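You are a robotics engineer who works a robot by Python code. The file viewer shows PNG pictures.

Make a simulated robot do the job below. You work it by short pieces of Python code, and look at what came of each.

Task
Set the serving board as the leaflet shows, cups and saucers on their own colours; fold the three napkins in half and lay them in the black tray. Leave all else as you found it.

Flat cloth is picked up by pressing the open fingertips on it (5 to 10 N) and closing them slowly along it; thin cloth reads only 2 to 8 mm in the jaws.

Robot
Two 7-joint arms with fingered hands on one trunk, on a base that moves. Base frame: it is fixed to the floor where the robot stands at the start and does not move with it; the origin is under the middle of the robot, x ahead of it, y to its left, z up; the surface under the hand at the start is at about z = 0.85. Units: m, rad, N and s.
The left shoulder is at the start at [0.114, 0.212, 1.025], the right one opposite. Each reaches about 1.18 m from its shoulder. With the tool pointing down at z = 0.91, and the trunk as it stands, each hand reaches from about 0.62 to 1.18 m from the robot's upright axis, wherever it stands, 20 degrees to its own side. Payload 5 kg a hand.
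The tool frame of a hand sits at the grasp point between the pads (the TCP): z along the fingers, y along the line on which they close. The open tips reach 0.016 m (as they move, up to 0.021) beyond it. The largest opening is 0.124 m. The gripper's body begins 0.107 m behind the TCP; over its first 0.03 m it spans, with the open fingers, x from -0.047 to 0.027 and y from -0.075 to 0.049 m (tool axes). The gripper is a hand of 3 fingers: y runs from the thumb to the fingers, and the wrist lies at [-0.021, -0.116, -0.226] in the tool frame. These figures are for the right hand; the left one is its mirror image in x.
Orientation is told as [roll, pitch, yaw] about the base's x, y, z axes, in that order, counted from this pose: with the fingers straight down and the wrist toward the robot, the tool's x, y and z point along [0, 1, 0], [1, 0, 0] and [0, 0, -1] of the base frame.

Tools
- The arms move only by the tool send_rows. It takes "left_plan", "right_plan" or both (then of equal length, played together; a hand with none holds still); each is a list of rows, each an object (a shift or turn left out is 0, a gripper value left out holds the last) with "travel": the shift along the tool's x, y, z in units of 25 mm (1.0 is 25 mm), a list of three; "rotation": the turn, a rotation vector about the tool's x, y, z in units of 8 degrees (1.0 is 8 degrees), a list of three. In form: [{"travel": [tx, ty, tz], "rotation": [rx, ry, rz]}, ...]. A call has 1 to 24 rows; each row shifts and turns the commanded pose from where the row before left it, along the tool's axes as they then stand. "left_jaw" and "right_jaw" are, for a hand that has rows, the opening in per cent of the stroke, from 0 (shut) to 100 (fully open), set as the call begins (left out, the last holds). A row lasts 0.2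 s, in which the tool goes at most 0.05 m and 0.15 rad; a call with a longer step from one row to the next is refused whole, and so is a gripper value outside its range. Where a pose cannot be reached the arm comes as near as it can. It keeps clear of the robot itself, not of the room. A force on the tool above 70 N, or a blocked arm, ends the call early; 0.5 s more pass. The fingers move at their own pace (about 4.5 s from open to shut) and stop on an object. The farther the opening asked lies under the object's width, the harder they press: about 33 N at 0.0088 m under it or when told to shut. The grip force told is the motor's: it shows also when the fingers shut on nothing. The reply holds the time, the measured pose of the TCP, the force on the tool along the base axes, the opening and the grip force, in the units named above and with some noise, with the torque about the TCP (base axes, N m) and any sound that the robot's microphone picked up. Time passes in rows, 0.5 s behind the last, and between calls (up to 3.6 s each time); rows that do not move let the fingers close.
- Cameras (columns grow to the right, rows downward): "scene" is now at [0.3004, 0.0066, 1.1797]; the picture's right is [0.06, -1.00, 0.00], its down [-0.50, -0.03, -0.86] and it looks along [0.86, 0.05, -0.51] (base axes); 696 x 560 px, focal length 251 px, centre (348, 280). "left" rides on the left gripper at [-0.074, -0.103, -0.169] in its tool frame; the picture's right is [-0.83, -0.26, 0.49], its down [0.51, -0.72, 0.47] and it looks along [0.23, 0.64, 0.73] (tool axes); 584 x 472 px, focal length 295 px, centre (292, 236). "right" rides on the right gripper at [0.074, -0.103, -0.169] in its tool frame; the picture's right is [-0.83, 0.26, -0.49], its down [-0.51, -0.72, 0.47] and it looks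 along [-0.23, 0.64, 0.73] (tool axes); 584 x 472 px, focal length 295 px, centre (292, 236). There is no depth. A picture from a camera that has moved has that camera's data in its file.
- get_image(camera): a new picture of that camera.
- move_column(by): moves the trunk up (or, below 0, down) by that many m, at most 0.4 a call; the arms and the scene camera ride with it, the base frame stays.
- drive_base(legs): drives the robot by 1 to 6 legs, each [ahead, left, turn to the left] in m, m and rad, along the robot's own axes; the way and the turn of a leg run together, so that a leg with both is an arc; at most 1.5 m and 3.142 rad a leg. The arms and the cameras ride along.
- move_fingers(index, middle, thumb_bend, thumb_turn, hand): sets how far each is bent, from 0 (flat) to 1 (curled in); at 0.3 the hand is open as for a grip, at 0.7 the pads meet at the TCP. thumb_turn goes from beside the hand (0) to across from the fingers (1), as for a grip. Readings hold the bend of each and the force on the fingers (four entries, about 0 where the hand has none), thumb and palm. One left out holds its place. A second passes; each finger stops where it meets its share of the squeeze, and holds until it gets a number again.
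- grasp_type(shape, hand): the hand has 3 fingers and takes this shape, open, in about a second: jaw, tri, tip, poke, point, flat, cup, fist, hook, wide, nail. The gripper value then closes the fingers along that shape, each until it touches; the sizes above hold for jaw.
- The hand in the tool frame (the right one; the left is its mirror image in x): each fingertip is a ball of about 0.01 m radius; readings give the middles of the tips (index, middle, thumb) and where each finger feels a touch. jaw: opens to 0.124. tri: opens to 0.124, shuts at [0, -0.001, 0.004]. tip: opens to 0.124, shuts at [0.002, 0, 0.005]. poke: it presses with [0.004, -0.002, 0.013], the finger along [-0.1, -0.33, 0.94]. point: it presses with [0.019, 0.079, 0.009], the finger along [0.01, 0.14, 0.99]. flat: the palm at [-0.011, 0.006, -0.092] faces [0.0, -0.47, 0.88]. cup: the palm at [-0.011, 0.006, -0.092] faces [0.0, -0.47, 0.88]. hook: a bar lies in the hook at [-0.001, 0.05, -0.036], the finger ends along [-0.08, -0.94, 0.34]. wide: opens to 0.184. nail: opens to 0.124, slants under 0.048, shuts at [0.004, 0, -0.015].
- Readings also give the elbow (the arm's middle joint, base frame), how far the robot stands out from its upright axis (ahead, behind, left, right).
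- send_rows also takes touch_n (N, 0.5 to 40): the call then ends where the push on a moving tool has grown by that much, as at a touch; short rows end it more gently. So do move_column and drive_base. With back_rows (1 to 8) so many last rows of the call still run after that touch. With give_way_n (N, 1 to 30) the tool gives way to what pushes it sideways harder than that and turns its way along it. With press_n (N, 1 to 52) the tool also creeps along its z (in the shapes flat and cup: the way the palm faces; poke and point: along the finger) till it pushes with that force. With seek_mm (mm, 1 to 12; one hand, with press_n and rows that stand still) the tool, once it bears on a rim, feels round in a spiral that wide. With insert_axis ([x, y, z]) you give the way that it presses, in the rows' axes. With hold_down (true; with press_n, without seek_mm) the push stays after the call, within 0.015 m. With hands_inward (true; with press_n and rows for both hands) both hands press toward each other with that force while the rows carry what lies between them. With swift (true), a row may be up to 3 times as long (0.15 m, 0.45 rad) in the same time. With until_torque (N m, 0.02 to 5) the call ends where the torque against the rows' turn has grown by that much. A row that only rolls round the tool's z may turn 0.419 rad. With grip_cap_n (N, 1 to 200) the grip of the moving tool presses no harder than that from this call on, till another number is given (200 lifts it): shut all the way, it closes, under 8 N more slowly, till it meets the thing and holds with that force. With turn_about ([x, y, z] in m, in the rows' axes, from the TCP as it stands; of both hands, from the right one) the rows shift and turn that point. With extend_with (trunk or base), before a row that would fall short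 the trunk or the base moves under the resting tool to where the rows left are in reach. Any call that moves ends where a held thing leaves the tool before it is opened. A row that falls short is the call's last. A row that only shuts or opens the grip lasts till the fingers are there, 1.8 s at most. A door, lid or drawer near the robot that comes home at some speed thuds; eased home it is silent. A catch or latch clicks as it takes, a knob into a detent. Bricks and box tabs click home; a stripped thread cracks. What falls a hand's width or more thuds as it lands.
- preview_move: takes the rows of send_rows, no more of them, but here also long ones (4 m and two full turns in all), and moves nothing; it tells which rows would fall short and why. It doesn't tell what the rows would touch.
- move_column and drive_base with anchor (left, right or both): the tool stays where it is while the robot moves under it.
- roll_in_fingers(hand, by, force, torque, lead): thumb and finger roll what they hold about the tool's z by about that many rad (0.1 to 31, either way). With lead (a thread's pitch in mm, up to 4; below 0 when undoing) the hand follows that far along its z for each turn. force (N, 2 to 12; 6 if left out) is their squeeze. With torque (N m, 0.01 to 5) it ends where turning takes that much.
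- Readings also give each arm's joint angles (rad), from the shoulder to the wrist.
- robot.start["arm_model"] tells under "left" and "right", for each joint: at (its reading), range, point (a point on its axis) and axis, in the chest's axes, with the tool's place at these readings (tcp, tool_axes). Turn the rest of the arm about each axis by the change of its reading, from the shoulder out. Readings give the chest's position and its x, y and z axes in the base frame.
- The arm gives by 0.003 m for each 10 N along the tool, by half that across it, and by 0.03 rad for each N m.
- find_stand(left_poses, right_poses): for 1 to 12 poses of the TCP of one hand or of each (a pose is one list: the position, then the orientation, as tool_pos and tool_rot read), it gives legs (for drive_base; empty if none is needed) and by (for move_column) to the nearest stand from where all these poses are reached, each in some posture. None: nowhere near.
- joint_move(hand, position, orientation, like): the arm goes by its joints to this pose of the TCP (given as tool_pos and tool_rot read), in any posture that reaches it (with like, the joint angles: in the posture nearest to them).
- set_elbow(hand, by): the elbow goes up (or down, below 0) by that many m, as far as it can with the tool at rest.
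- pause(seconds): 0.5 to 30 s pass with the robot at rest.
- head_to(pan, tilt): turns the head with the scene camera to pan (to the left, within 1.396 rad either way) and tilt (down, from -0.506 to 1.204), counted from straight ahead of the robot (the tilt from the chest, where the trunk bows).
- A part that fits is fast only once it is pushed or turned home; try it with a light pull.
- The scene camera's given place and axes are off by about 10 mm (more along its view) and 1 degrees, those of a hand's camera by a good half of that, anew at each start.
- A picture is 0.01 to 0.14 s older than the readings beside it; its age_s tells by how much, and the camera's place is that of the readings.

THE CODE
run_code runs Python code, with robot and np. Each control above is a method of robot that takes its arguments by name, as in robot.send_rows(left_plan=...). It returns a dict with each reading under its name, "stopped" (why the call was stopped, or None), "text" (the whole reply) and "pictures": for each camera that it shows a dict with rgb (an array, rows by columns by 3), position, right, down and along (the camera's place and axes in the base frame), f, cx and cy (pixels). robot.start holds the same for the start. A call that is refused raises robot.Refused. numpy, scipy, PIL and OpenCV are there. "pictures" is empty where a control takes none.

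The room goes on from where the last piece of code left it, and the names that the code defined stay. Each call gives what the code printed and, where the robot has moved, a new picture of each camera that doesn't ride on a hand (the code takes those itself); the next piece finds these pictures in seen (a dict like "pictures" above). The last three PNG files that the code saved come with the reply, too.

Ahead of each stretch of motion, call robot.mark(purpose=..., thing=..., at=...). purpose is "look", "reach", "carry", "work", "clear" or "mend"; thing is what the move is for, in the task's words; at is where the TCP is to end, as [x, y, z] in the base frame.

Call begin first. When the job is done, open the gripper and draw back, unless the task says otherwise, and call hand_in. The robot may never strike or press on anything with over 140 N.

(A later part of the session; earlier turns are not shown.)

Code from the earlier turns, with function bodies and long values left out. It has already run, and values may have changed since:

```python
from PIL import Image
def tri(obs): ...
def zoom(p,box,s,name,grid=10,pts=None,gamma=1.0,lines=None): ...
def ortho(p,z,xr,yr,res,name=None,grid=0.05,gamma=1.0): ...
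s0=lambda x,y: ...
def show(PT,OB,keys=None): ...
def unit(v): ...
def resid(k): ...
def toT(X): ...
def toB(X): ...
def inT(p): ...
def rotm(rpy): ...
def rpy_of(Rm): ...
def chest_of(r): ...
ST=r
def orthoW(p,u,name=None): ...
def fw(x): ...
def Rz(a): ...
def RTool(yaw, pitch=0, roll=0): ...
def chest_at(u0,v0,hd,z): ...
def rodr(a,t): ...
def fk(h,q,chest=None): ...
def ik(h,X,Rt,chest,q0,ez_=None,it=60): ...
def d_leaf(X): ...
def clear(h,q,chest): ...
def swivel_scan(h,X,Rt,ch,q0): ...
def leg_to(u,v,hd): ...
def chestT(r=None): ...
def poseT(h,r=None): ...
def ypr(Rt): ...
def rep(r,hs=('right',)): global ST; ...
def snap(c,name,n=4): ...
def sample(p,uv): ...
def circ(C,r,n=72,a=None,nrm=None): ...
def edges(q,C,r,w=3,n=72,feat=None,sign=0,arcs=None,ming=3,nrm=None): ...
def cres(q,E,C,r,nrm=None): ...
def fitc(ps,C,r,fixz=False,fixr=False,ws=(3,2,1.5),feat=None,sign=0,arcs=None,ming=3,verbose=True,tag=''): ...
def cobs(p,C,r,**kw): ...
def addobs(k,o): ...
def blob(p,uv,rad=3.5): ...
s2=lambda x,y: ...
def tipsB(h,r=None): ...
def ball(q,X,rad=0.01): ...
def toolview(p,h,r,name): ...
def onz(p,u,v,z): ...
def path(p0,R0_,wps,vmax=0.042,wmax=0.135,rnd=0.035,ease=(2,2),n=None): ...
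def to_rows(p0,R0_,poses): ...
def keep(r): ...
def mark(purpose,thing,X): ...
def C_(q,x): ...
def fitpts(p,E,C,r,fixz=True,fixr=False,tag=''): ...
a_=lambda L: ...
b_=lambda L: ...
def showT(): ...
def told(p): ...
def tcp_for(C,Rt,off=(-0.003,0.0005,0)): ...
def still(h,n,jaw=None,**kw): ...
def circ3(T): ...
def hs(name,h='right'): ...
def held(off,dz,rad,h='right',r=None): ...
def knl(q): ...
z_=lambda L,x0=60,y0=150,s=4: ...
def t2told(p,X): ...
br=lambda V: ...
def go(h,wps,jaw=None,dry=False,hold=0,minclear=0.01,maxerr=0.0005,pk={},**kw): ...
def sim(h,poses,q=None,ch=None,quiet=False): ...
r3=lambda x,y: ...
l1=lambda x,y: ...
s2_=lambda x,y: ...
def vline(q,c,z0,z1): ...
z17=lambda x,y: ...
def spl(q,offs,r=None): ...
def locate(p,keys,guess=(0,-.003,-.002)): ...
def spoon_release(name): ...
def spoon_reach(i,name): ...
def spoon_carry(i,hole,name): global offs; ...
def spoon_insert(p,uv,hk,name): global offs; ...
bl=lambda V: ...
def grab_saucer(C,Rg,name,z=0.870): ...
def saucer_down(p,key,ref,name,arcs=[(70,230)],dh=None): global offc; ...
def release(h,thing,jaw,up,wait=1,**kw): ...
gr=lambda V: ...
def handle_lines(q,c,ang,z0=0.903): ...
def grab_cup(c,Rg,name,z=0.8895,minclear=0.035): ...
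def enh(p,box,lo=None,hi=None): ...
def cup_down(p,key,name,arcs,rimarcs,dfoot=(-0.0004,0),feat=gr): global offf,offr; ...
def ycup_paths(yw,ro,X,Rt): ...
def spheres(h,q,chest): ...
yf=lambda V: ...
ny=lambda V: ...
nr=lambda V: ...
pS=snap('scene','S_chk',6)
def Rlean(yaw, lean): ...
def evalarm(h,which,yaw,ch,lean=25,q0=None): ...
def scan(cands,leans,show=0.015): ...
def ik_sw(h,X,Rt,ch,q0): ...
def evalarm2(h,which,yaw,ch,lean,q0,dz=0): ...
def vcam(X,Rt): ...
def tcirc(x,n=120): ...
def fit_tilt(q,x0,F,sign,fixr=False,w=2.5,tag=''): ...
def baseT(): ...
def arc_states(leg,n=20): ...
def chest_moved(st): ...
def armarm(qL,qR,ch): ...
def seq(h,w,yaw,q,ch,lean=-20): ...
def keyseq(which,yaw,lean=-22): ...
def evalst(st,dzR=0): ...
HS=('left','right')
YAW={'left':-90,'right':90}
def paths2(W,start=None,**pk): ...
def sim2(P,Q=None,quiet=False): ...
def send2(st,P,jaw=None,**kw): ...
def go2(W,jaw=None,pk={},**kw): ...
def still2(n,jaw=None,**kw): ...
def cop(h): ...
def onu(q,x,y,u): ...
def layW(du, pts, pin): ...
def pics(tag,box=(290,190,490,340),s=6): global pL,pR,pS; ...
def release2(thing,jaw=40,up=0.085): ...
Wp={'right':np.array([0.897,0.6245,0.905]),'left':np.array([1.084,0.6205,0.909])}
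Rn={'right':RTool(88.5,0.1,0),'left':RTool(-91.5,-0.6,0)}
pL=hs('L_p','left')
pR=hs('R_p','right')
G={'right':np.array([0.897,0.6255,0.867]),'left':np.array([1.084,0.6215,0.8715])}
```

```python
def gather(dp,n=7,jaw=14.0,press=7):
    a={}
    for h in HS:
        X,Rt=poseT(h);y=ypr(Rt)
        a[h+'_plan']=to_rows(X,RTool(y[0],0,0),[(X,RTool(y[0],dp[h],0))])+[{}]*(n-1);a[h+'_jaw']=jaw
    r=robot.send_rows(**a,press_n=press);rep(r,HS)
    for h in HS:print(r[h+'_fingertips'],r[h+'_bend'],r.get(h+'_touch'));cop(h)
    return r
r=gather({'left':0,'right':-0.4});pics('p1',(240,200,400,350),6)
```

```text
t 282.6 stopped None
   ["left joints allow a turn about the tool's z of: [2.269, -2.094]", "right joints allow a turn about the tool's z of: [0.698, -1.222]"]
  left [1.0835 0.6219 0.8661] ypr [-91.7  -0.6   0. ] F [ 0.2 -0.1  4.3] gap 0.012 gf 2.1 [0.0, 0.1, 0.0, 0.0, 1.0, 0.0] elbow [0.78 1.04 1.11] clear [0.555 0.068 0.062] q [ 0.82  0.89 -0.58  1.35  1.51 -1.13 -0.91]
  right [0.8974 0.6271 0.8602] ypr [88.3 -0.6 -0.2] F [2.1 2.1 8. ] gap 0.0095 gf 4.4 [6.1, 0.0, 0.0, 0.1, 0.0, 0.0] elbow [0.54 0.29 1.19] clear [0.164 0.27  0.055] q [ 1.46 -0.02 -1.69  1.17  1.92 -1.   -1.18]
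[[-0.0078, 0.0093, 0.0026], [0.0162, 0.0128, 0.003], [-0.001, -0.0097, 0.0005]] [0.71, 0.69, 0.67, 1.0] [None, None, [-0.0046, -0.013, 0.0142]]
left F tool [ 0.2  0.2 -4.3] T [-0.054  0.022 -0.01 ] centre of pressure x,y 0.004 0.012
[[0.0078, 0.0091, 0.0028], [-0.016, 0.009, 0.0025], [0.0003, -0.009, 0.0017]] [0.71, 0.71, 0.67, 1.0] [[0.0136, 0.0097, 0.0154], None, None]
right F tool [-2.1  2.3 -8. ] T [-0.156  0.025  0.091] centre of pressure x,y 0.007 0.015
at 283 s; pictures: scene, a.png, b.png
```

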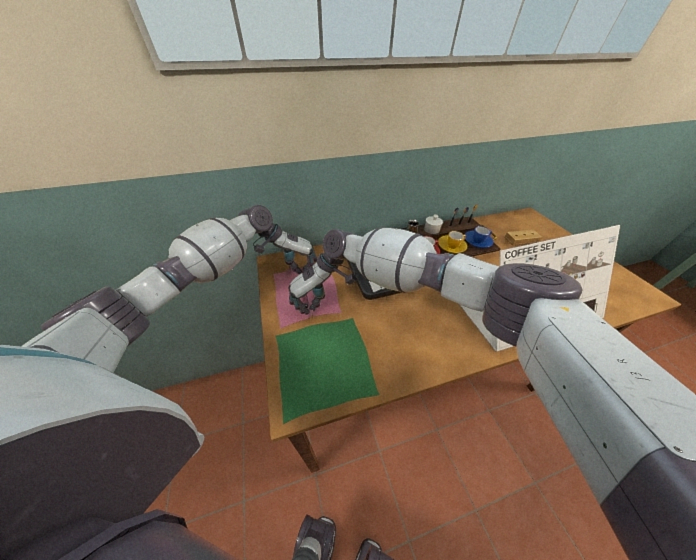

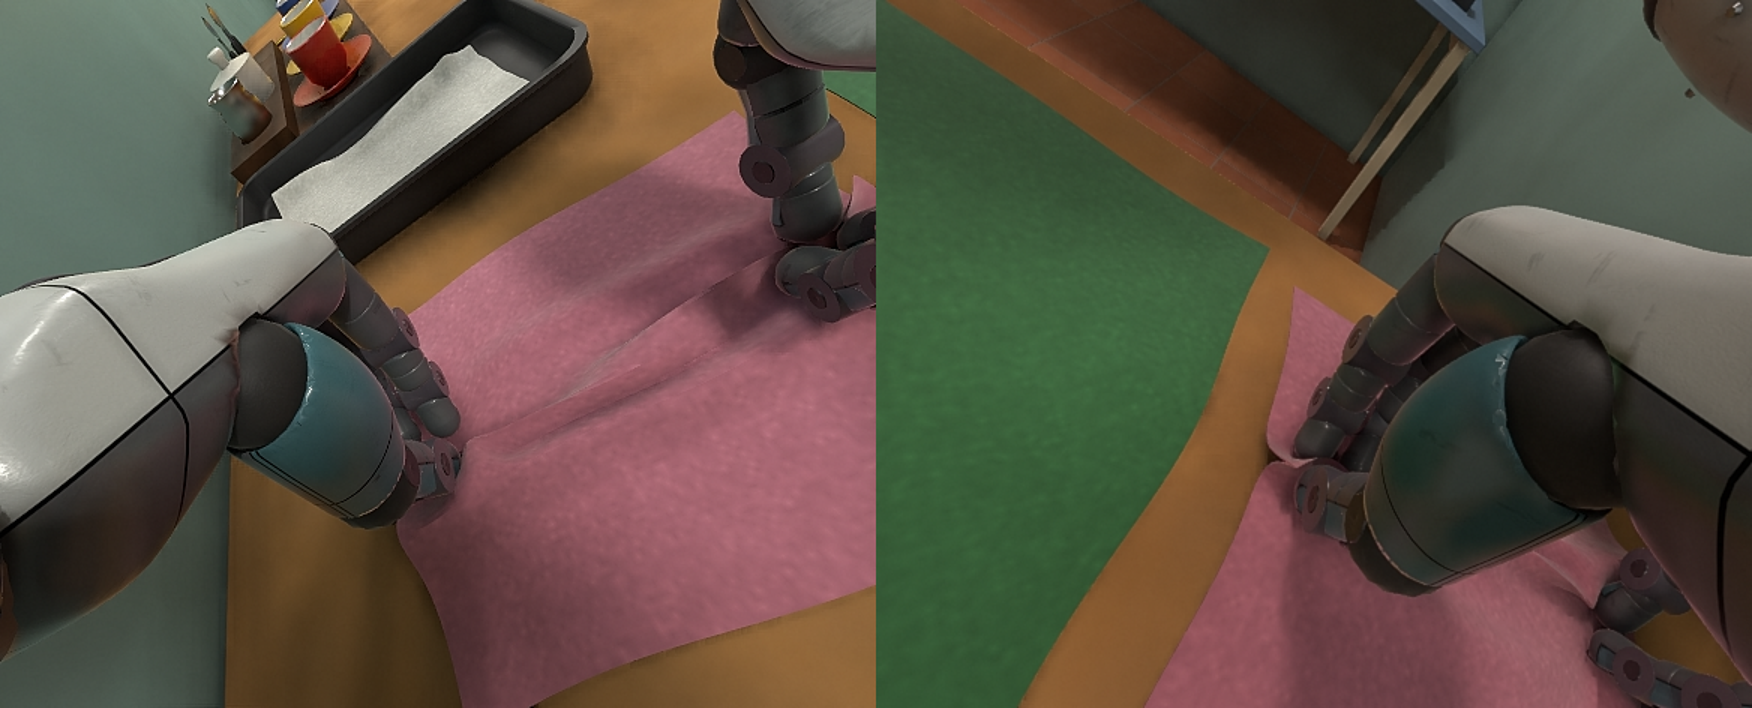

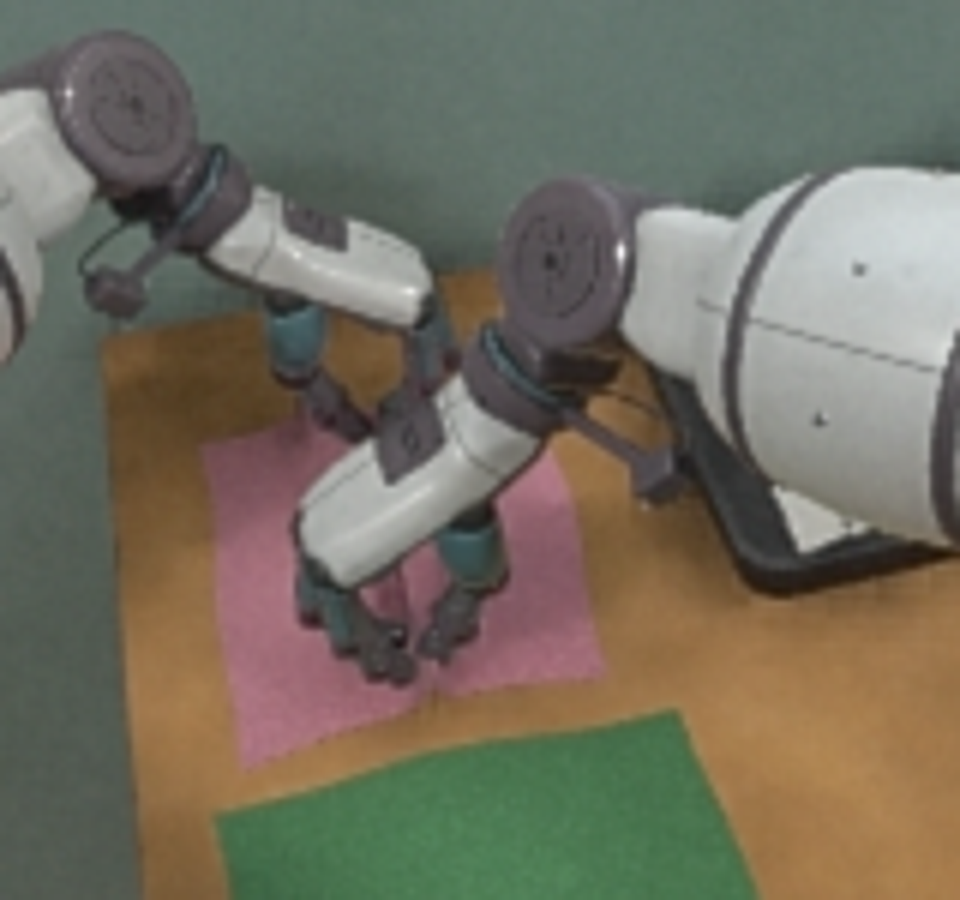

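```python
r=still2(3,jaw=0,press_n=5)
def lift2(thing,dv=-0.01,du=0.0):
    st={h:poseT(h) for h in HS};P={}
    for h in HS:
        X,Rt=st[h];P[h]=[(X+[0,0,z],Rt) for z in(0.004,0.012,0.024)]
        P[h]+=path(*P[h][-1],[(X+[0,0,0.10],RTool(YAW[h])),(X+[du-(0.001 if h=='left' else 0),dv,0.155],RTool(YAW[h]))],vmax=0.02,ease=(1,2),n=9)
    mark('work',thing,P['right'][-1][0]);r=send2(st,P)
    for h in HS:print(ST[h+'_fingertips'])
    return r
r=lift2('pink napkin',dv=-0.01,du=0.005);pics('p2',(240,190,400,340),6)
```

```text
t 284.2 stopped None
   ["left joints allow a turn about the tool's z of: [2.269, -2.094]", "right joints allow a turn about the tool's z of: [0.698, -1.222]"]
  left [1.0834 0.6216 0.8659] ypr [-91.8  -0.5   0. ] F [-1.4  1.2  4.2] gap 0.002 gf 32.7 [0.0, 0.0, 0.0, 0.0, 0.0, 0.0] elbow [0.78 1.04 1.11] clear [0.553 0.068 0.062] q [ 0.82  0.89 -0.58  1.35  1.51 -1.13 -0.91]
  right [0.8973 0.6256 0.8609] ypr [88.3 -0.4 -0.2] F [ 0.3 -0.2  4.4] gap 0.0004 gf 32.9 [3.2, 0.0, 0.0, 0.0, 0.1, 0.1] elbow [0.54 0.29 1.2 ] clear [0.164 0.271 0.056] q [ 1.46 -0.02 -1.69  1.17  1.92 -1.01 -1.18]
  tips left [[-0.0058, 0.0047, 0.0031], [0.0148, 0.0073, 0.003], [0.0049, 0.0012, -0.0022]] None
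  tips right [[0.0116, 0.006, 0.0049], [-0.0161, 0.0035, 0.0027], [-0.001, -0.0063, 0.0016]] [[0.0113, 0.0075, 0.015], None, None]
  sim2 rows 12 L [0.524 0.063 0.065] R [0.163 0.257 0.061] arm-arm 0.102 err 0.0000 margin 0.39 q4 [1.49, 1.29] elbows z [1.16, 1.28]
t 285.2 stopped stopped in row 1 (left hand): the held thing left the tool; the commanded pose is now the measured one
   ["left joints allow a turn about the tool's z of: [2.269, -2.094]", "right joints allow a turn about the tool's z of: [0.698, -1.222]", 'stopped in row 1 (left hand): the held thing left the tool; the commanded pose is now the measured one']
  left [1.0848 0.6211 0.8675] ypr [-91.7  -0.5   0. ] F [0.3 0.4 0.1] gap 0.0004 gf 33.3 [0.0, 0.0, 0.0, 0.1, 0.1, 0.0] elbow [0.78 1.04 1.11] clear [0.553 0.067 0.064] q [ 0.82  0.89 -0.58  1.36  1.51 -1.13 -0.91]
  right [0.8978 0.6256 0.8616] ypr [88.3 -0.3 -0.2] F [-0.7  0.1  0.5] gap 0.0 gf 32.5 [0.1, 0.0, 0.1, 0.1, 0.1, 0.0] elbow [0.54 0.29 1.2 ] clear [0.163 0.269 0.057] q [ 1.46 -0.01 -1.69  1.18  1.92 -1.01 -1.18]
[[-0.0086, 0.004, 0.0036], [0.0149, 0.0072, 0.0038], [0.0044, 0.0012, -0.0018]]
[[0.01, 0.0054, 0.0042], [-0.0161, 0.0035, 0.0027], [-0.0014, -0.0077, 0.002]]
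at 285 s; pictures: scene, a.png, b.png
```

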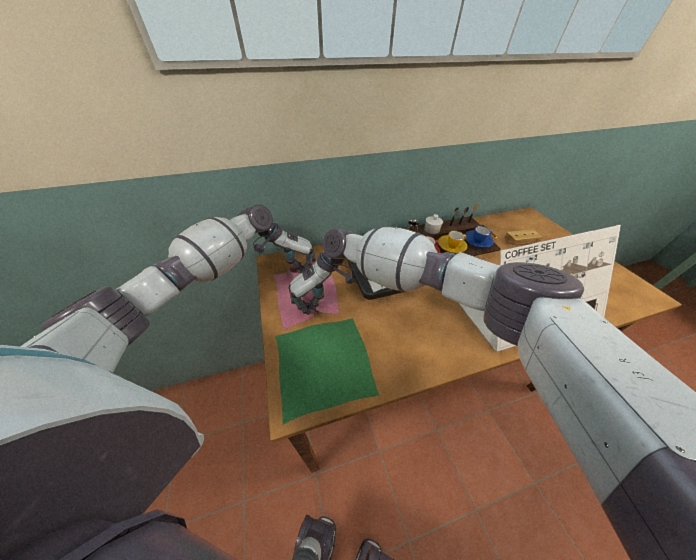

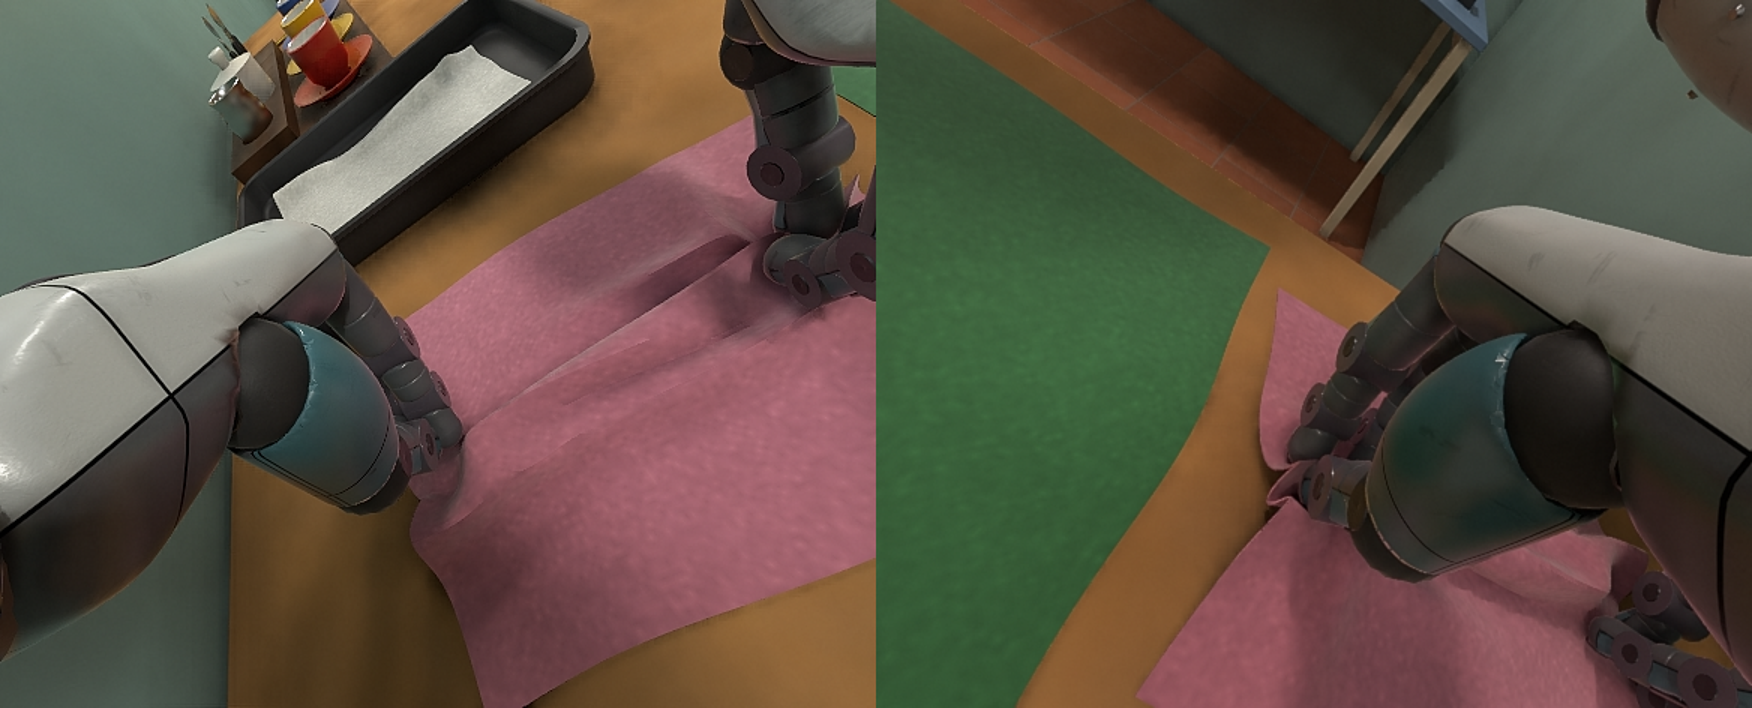

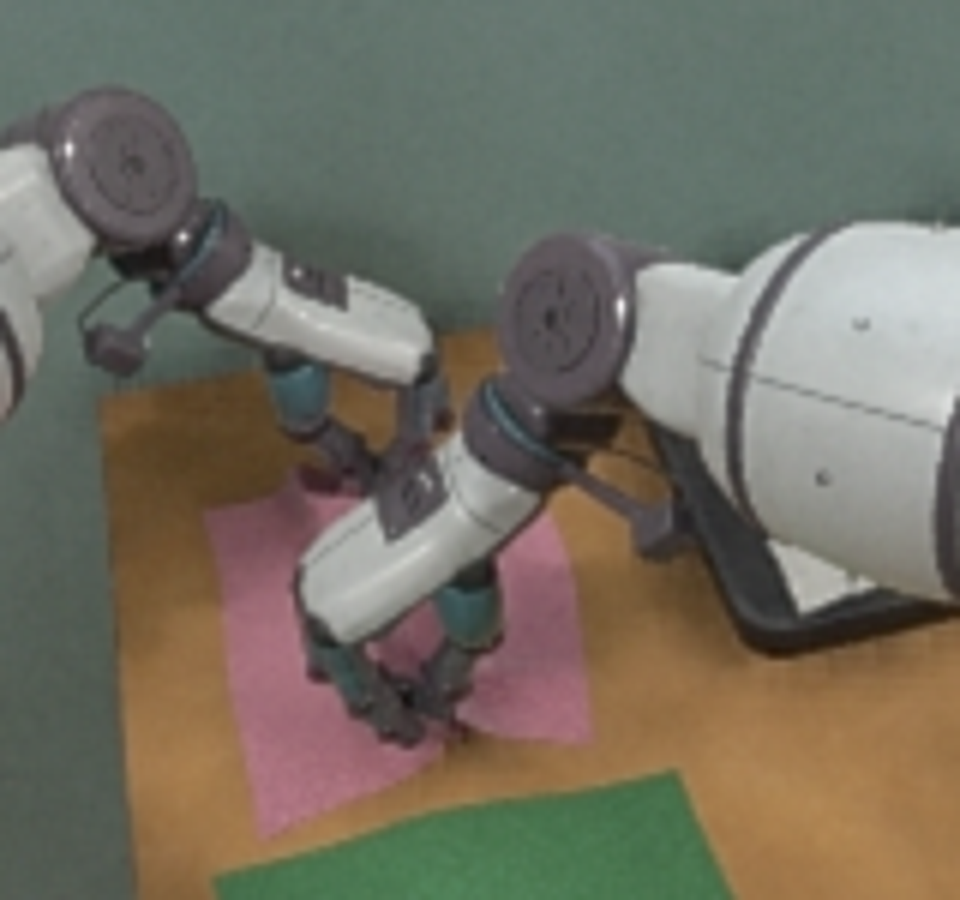

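```python
st={h:poseT(h) for h in HS};mark('mend','pink napkin',st['right'][0]+[0,0,0.022])
r=go2({h:[(st[h][0]+[0,0,0.022],st[h][1])] for h in HS},pk=dict(vmax=0.009,ease=(1,0)))
for h in HS:print(ST[h+'_fingertips'])
pics('p3',(240,200,400,350),6);zoom(pL,(220,130,584,400),4,'c.png',grid=20,gamma=0.7)
```

```text
sim2 rows 3 L [0.548 0.066 0.067] R [0.162 0.268 0.062] arm-arm 0.105 err 0.0000 margin 0.39 q4 [1.38, 1.21] elbows z [1.12, 1.21]
t 286.4 stopped None
   ["left joints allow a turn about the tool's z of: [2.269, -2.094]", "right joints allow a turn about the tool's z of: [0.698, -1.222]"]
  left [1.0844 0.622  0.8895] ypr [-91.8  -0.5   0. ] F [0.1 0.5 0.2] gap 0.0031 gf 2.8 [0.1, 0.1, 0.1, 0.0, 0.0, 0.1] elbow [0.78 1.04 1.12] clear [0.549 0.066 0.085] q [ 0.83  0.91 -0.57  1.38  1.51 -1.16 -0.88]
  right [0.8972 0.6257 0.8837] ypr [88.3 -0.3 -0.2] F [-0.3  0.1 -0.3] gap 0.0 gf 33.3 [0.0, 0.0, 0.0, 0.0, 0.0, 0.0] elbow [0.54 0.29 1.21] clear [0.162 0.27  0.079] q [ 1.48 -0.   -1.68  1.21  1.91 -1.02 -1.15]
[[-0.0105, 0.0011, 0.0034], [0.017, 0.0077, 0.004], [0.0048, 0.0007, -0.0029]]
[[0.0103, 0.0059, 0.0054], [-0.015, 0.0023, 0.0043], [-0.0014, -0.0077, 0.002]]
at 287 s; pictures: scene, a.png, b.png, c.png
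```

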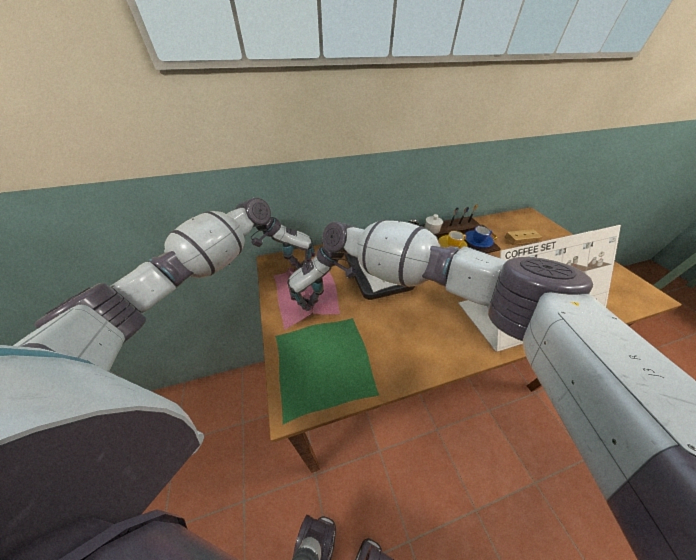

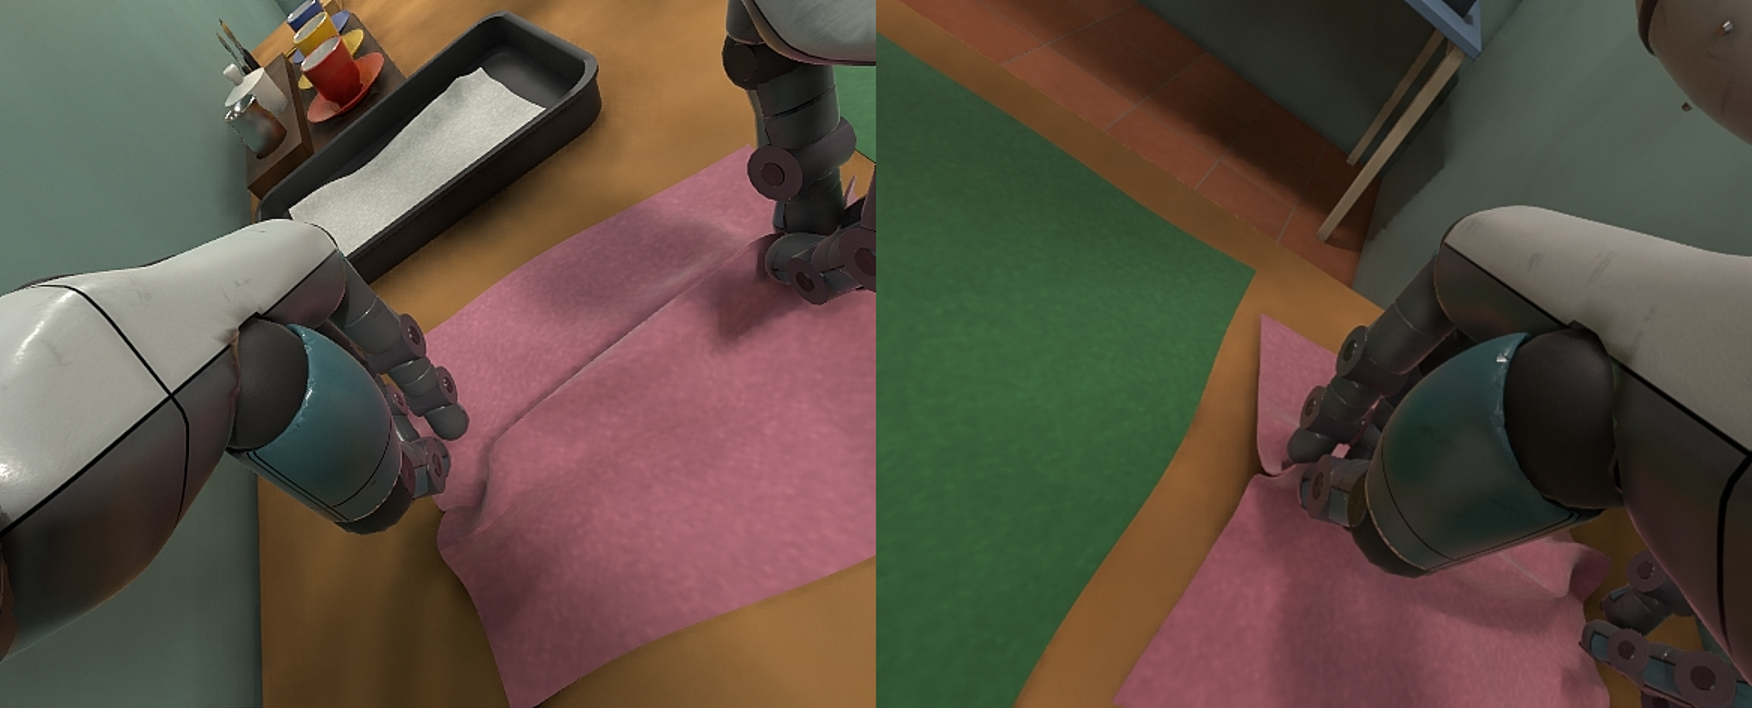

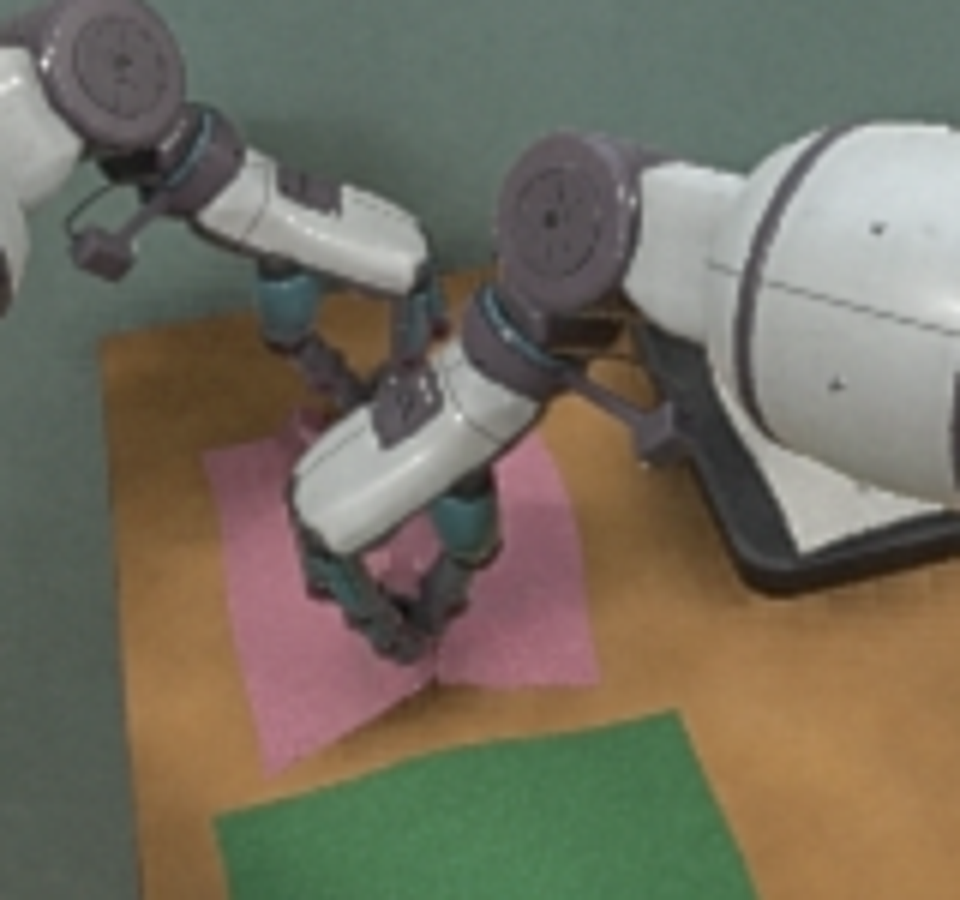

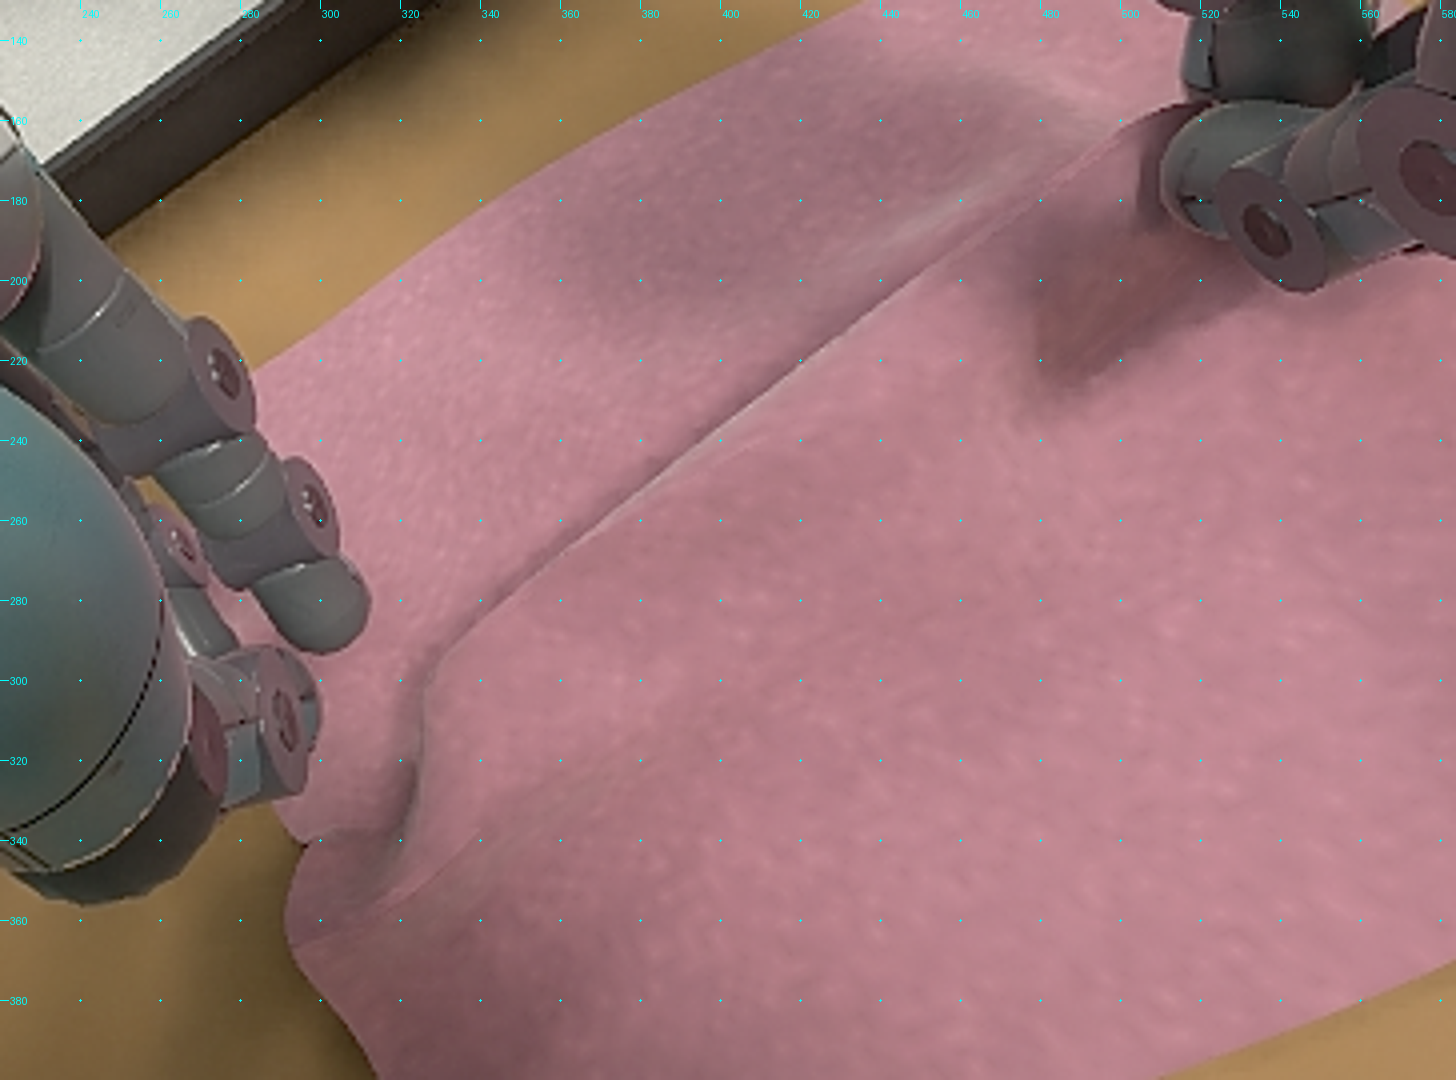

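```python
qL=told(pL);qR=told(pR);qS=inT(pS)
zoom(pR,(340,320,560,472),6,'a.png',grid=20,gamma=0.6)
print(tri([(qL,330,295),(qR,460.7,396.7)]));print(tri([(qL,293,366),(qR,489,369)]));print(tri([(qL,318,350),(qR,466,363)]))
ortho(qL,0.852,(0.86,1.16),(0.48,0.78),0.0004,'b.png',grid=0.02,gamma=0.8);ortho(qS,0.85,(0.86,1.16),(0.48,0.78),0.0004,'c.png',grid=0.02,gamma=0.8)
Image.fromarray(np.concatenate([np.array(Image.open('b.png')),np.array(Image.open('c.png'))],1)).save('b.png')
```

```text
(array([1.0595, 0.6283, 0.8682]), [[0.4, 0.2], [0.4, 0.3]])
(array([1.1012, 0.6643, 0.8716]), [[2.7, 1.3], [2.2, 1.7]])
(array([1.0811, 0.6617, 0.8652]), [[5.3, 2.3], [4.0, 3.4]])
at 287 s; pictures: a.png, c.png, b.png
```

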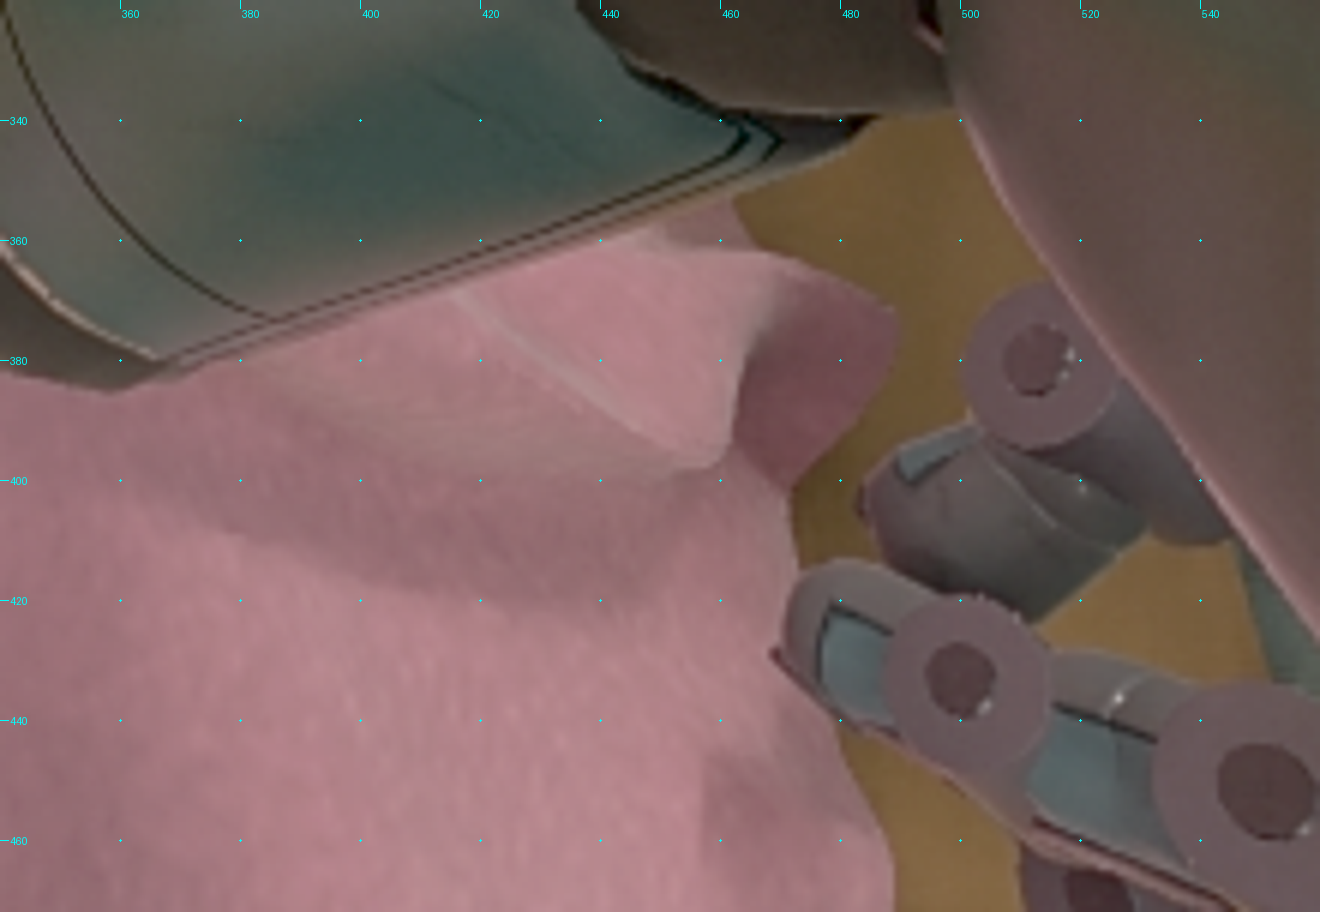

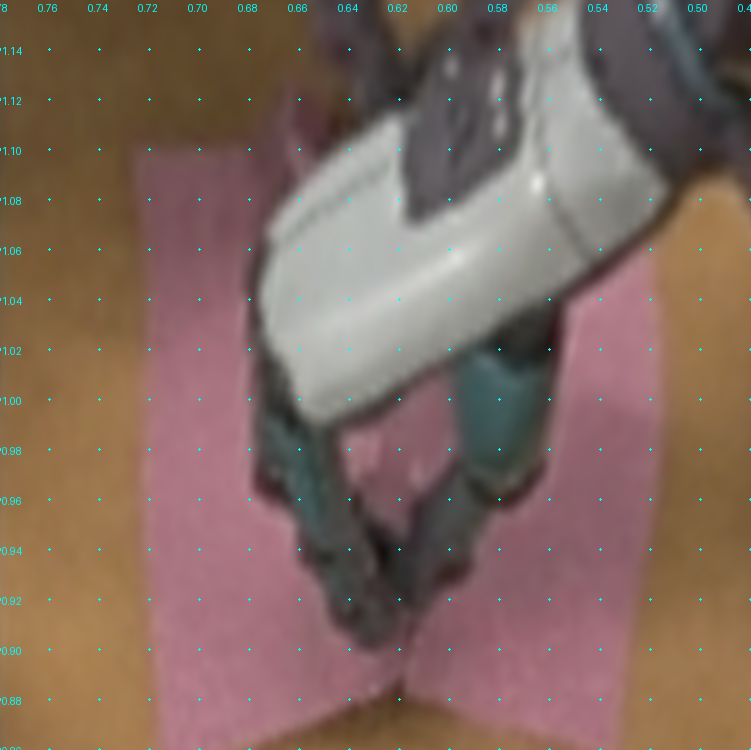

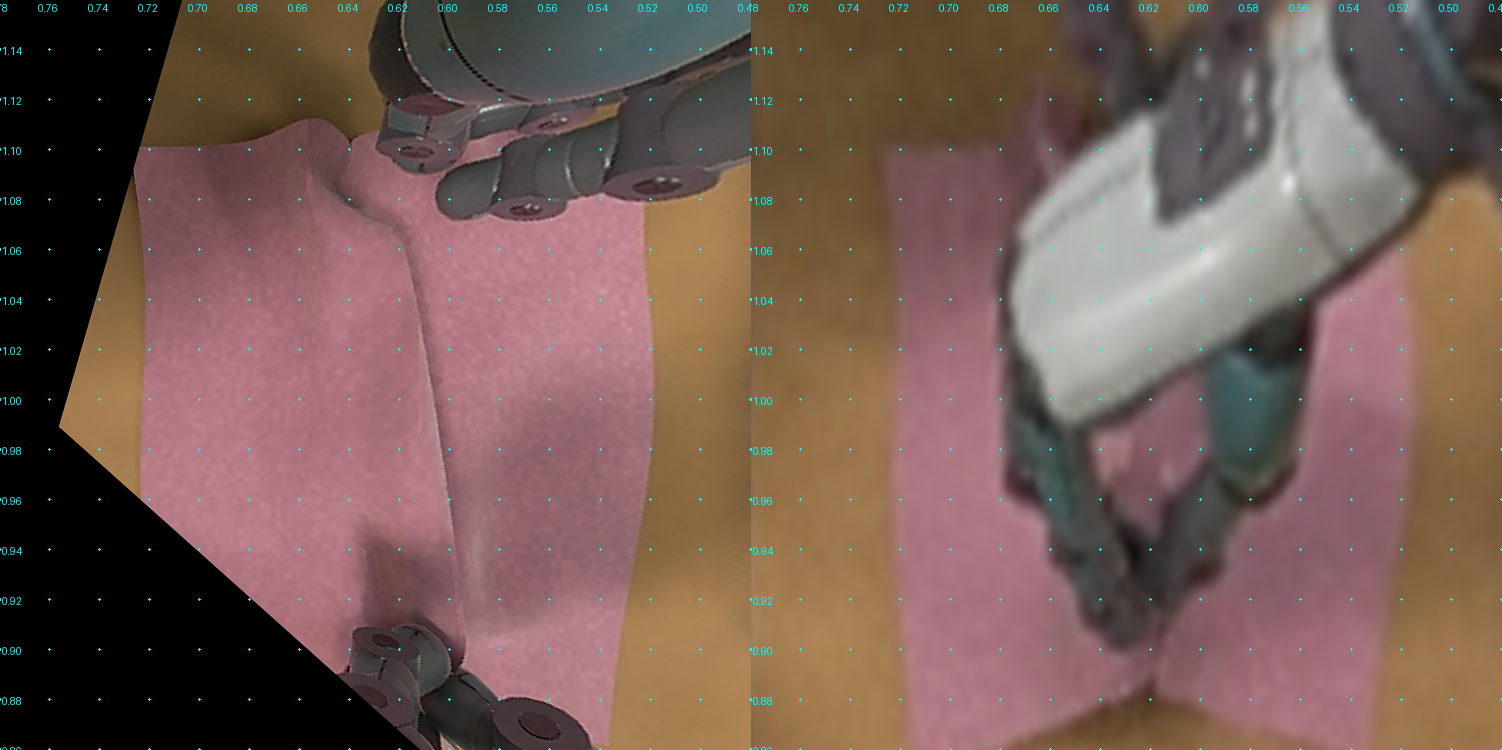

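```python
X,Rt=poseT('left');Gl=np.array([1.063,0.635,0.870]);Rl=RTool(-88,-0.7,0)
mark('mend','pink napkin',Gl)
P=path(X,Rt,[(np.r_[Gl[:2],X[2]+0.002],Rl)],n=6,ease=(1,1));P+=path(*P[-1],[(Gl,Rl)],n=3,ease=(1,1))
q,_,_=sim('left',P);print(armarm(q,np.array(ST['right_joint angles']),chestT()))
r=robot.send_rows(left_plan=to_rows(X,Rt,P),left_jaw=31.0);rep(r,('left',));print(r['left_fingertips'])
r=still('left',2,press_n=5);cop('left');print(ST.get('left_touch'))
pics('p4',(240,200,400,350),6);zoom(pR,(340,320,560,472),6,'b.png',grid=20,gamma=0.6);zoom(pL,(220,200,420,400),5,'c.png',grid=20,gamma=0.7)
```

```text
sim rows 9 clear leaflet/wall/table [0.548 0.069 0.065] at [4 0 8] err 0.0000 margin 0.86 q [ 0.74  0.95 -0.56  1.47  1.49 -1.07 -0.8 ] elbow [0.77 1.07 1.11]
0.08626774945964907
t 288.7 stopped None
   ["left joints allow a turn about the tool's z of: [2.443, -1.396]"]
  left [1.0627 0.6348 0.8702] ypr [-87.9  -0.7   0. ] F [-0.3  0.7  0.8] gap 0.0392 gf 0.0 [0.0, 0.0, 0.1, 0.0, 0.1, 0.1] elbow [0.77 1.07 1.11] clear [0.553 0.095 0.065] q [ 0.74  0.95 -0.55  1.47  1.48 -1.07 -0.79]
[[-0.0086, 0.0283, 0.0045], [0.0161, 0.0279, 0.0045], [0.0, -0.0305, 0.0031]]
t 289.7 stopped None
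   ["left joints allow a turn about the tool's z of: [2.443, -1.396]"]
  left [1.0628 0.6344 0.8679] ypr [-87.9  -0.6   0.1] F [-0.5  1.1  4.8] gap 0.0395 gf 0.1 [0.0, 0.0, 0.1, 0.0, 3.7, 0.0] elbow [0.77 1.07 1.11] clear [0.553 0.095 0.063] q [ 0.74  0.94 -0.55  1.47  1.48 -1.07 -0.8 ]
  tips [[-0.0086, 0.0283, 0.0045], [0.0161, 0.0279, 0.0045], [-0.0001, -0.0306, 0.0027]]
left F tool [-0.4 -1.1 -4.8] T [ 0.096 -0.06   0.01 ] centre of pressure x,y -0.011 -0.016
[None, None, [-0.0057, -0.0347, 0.0158]]
at 290 s; pictures: scene, a.png, b.png, c.png
```

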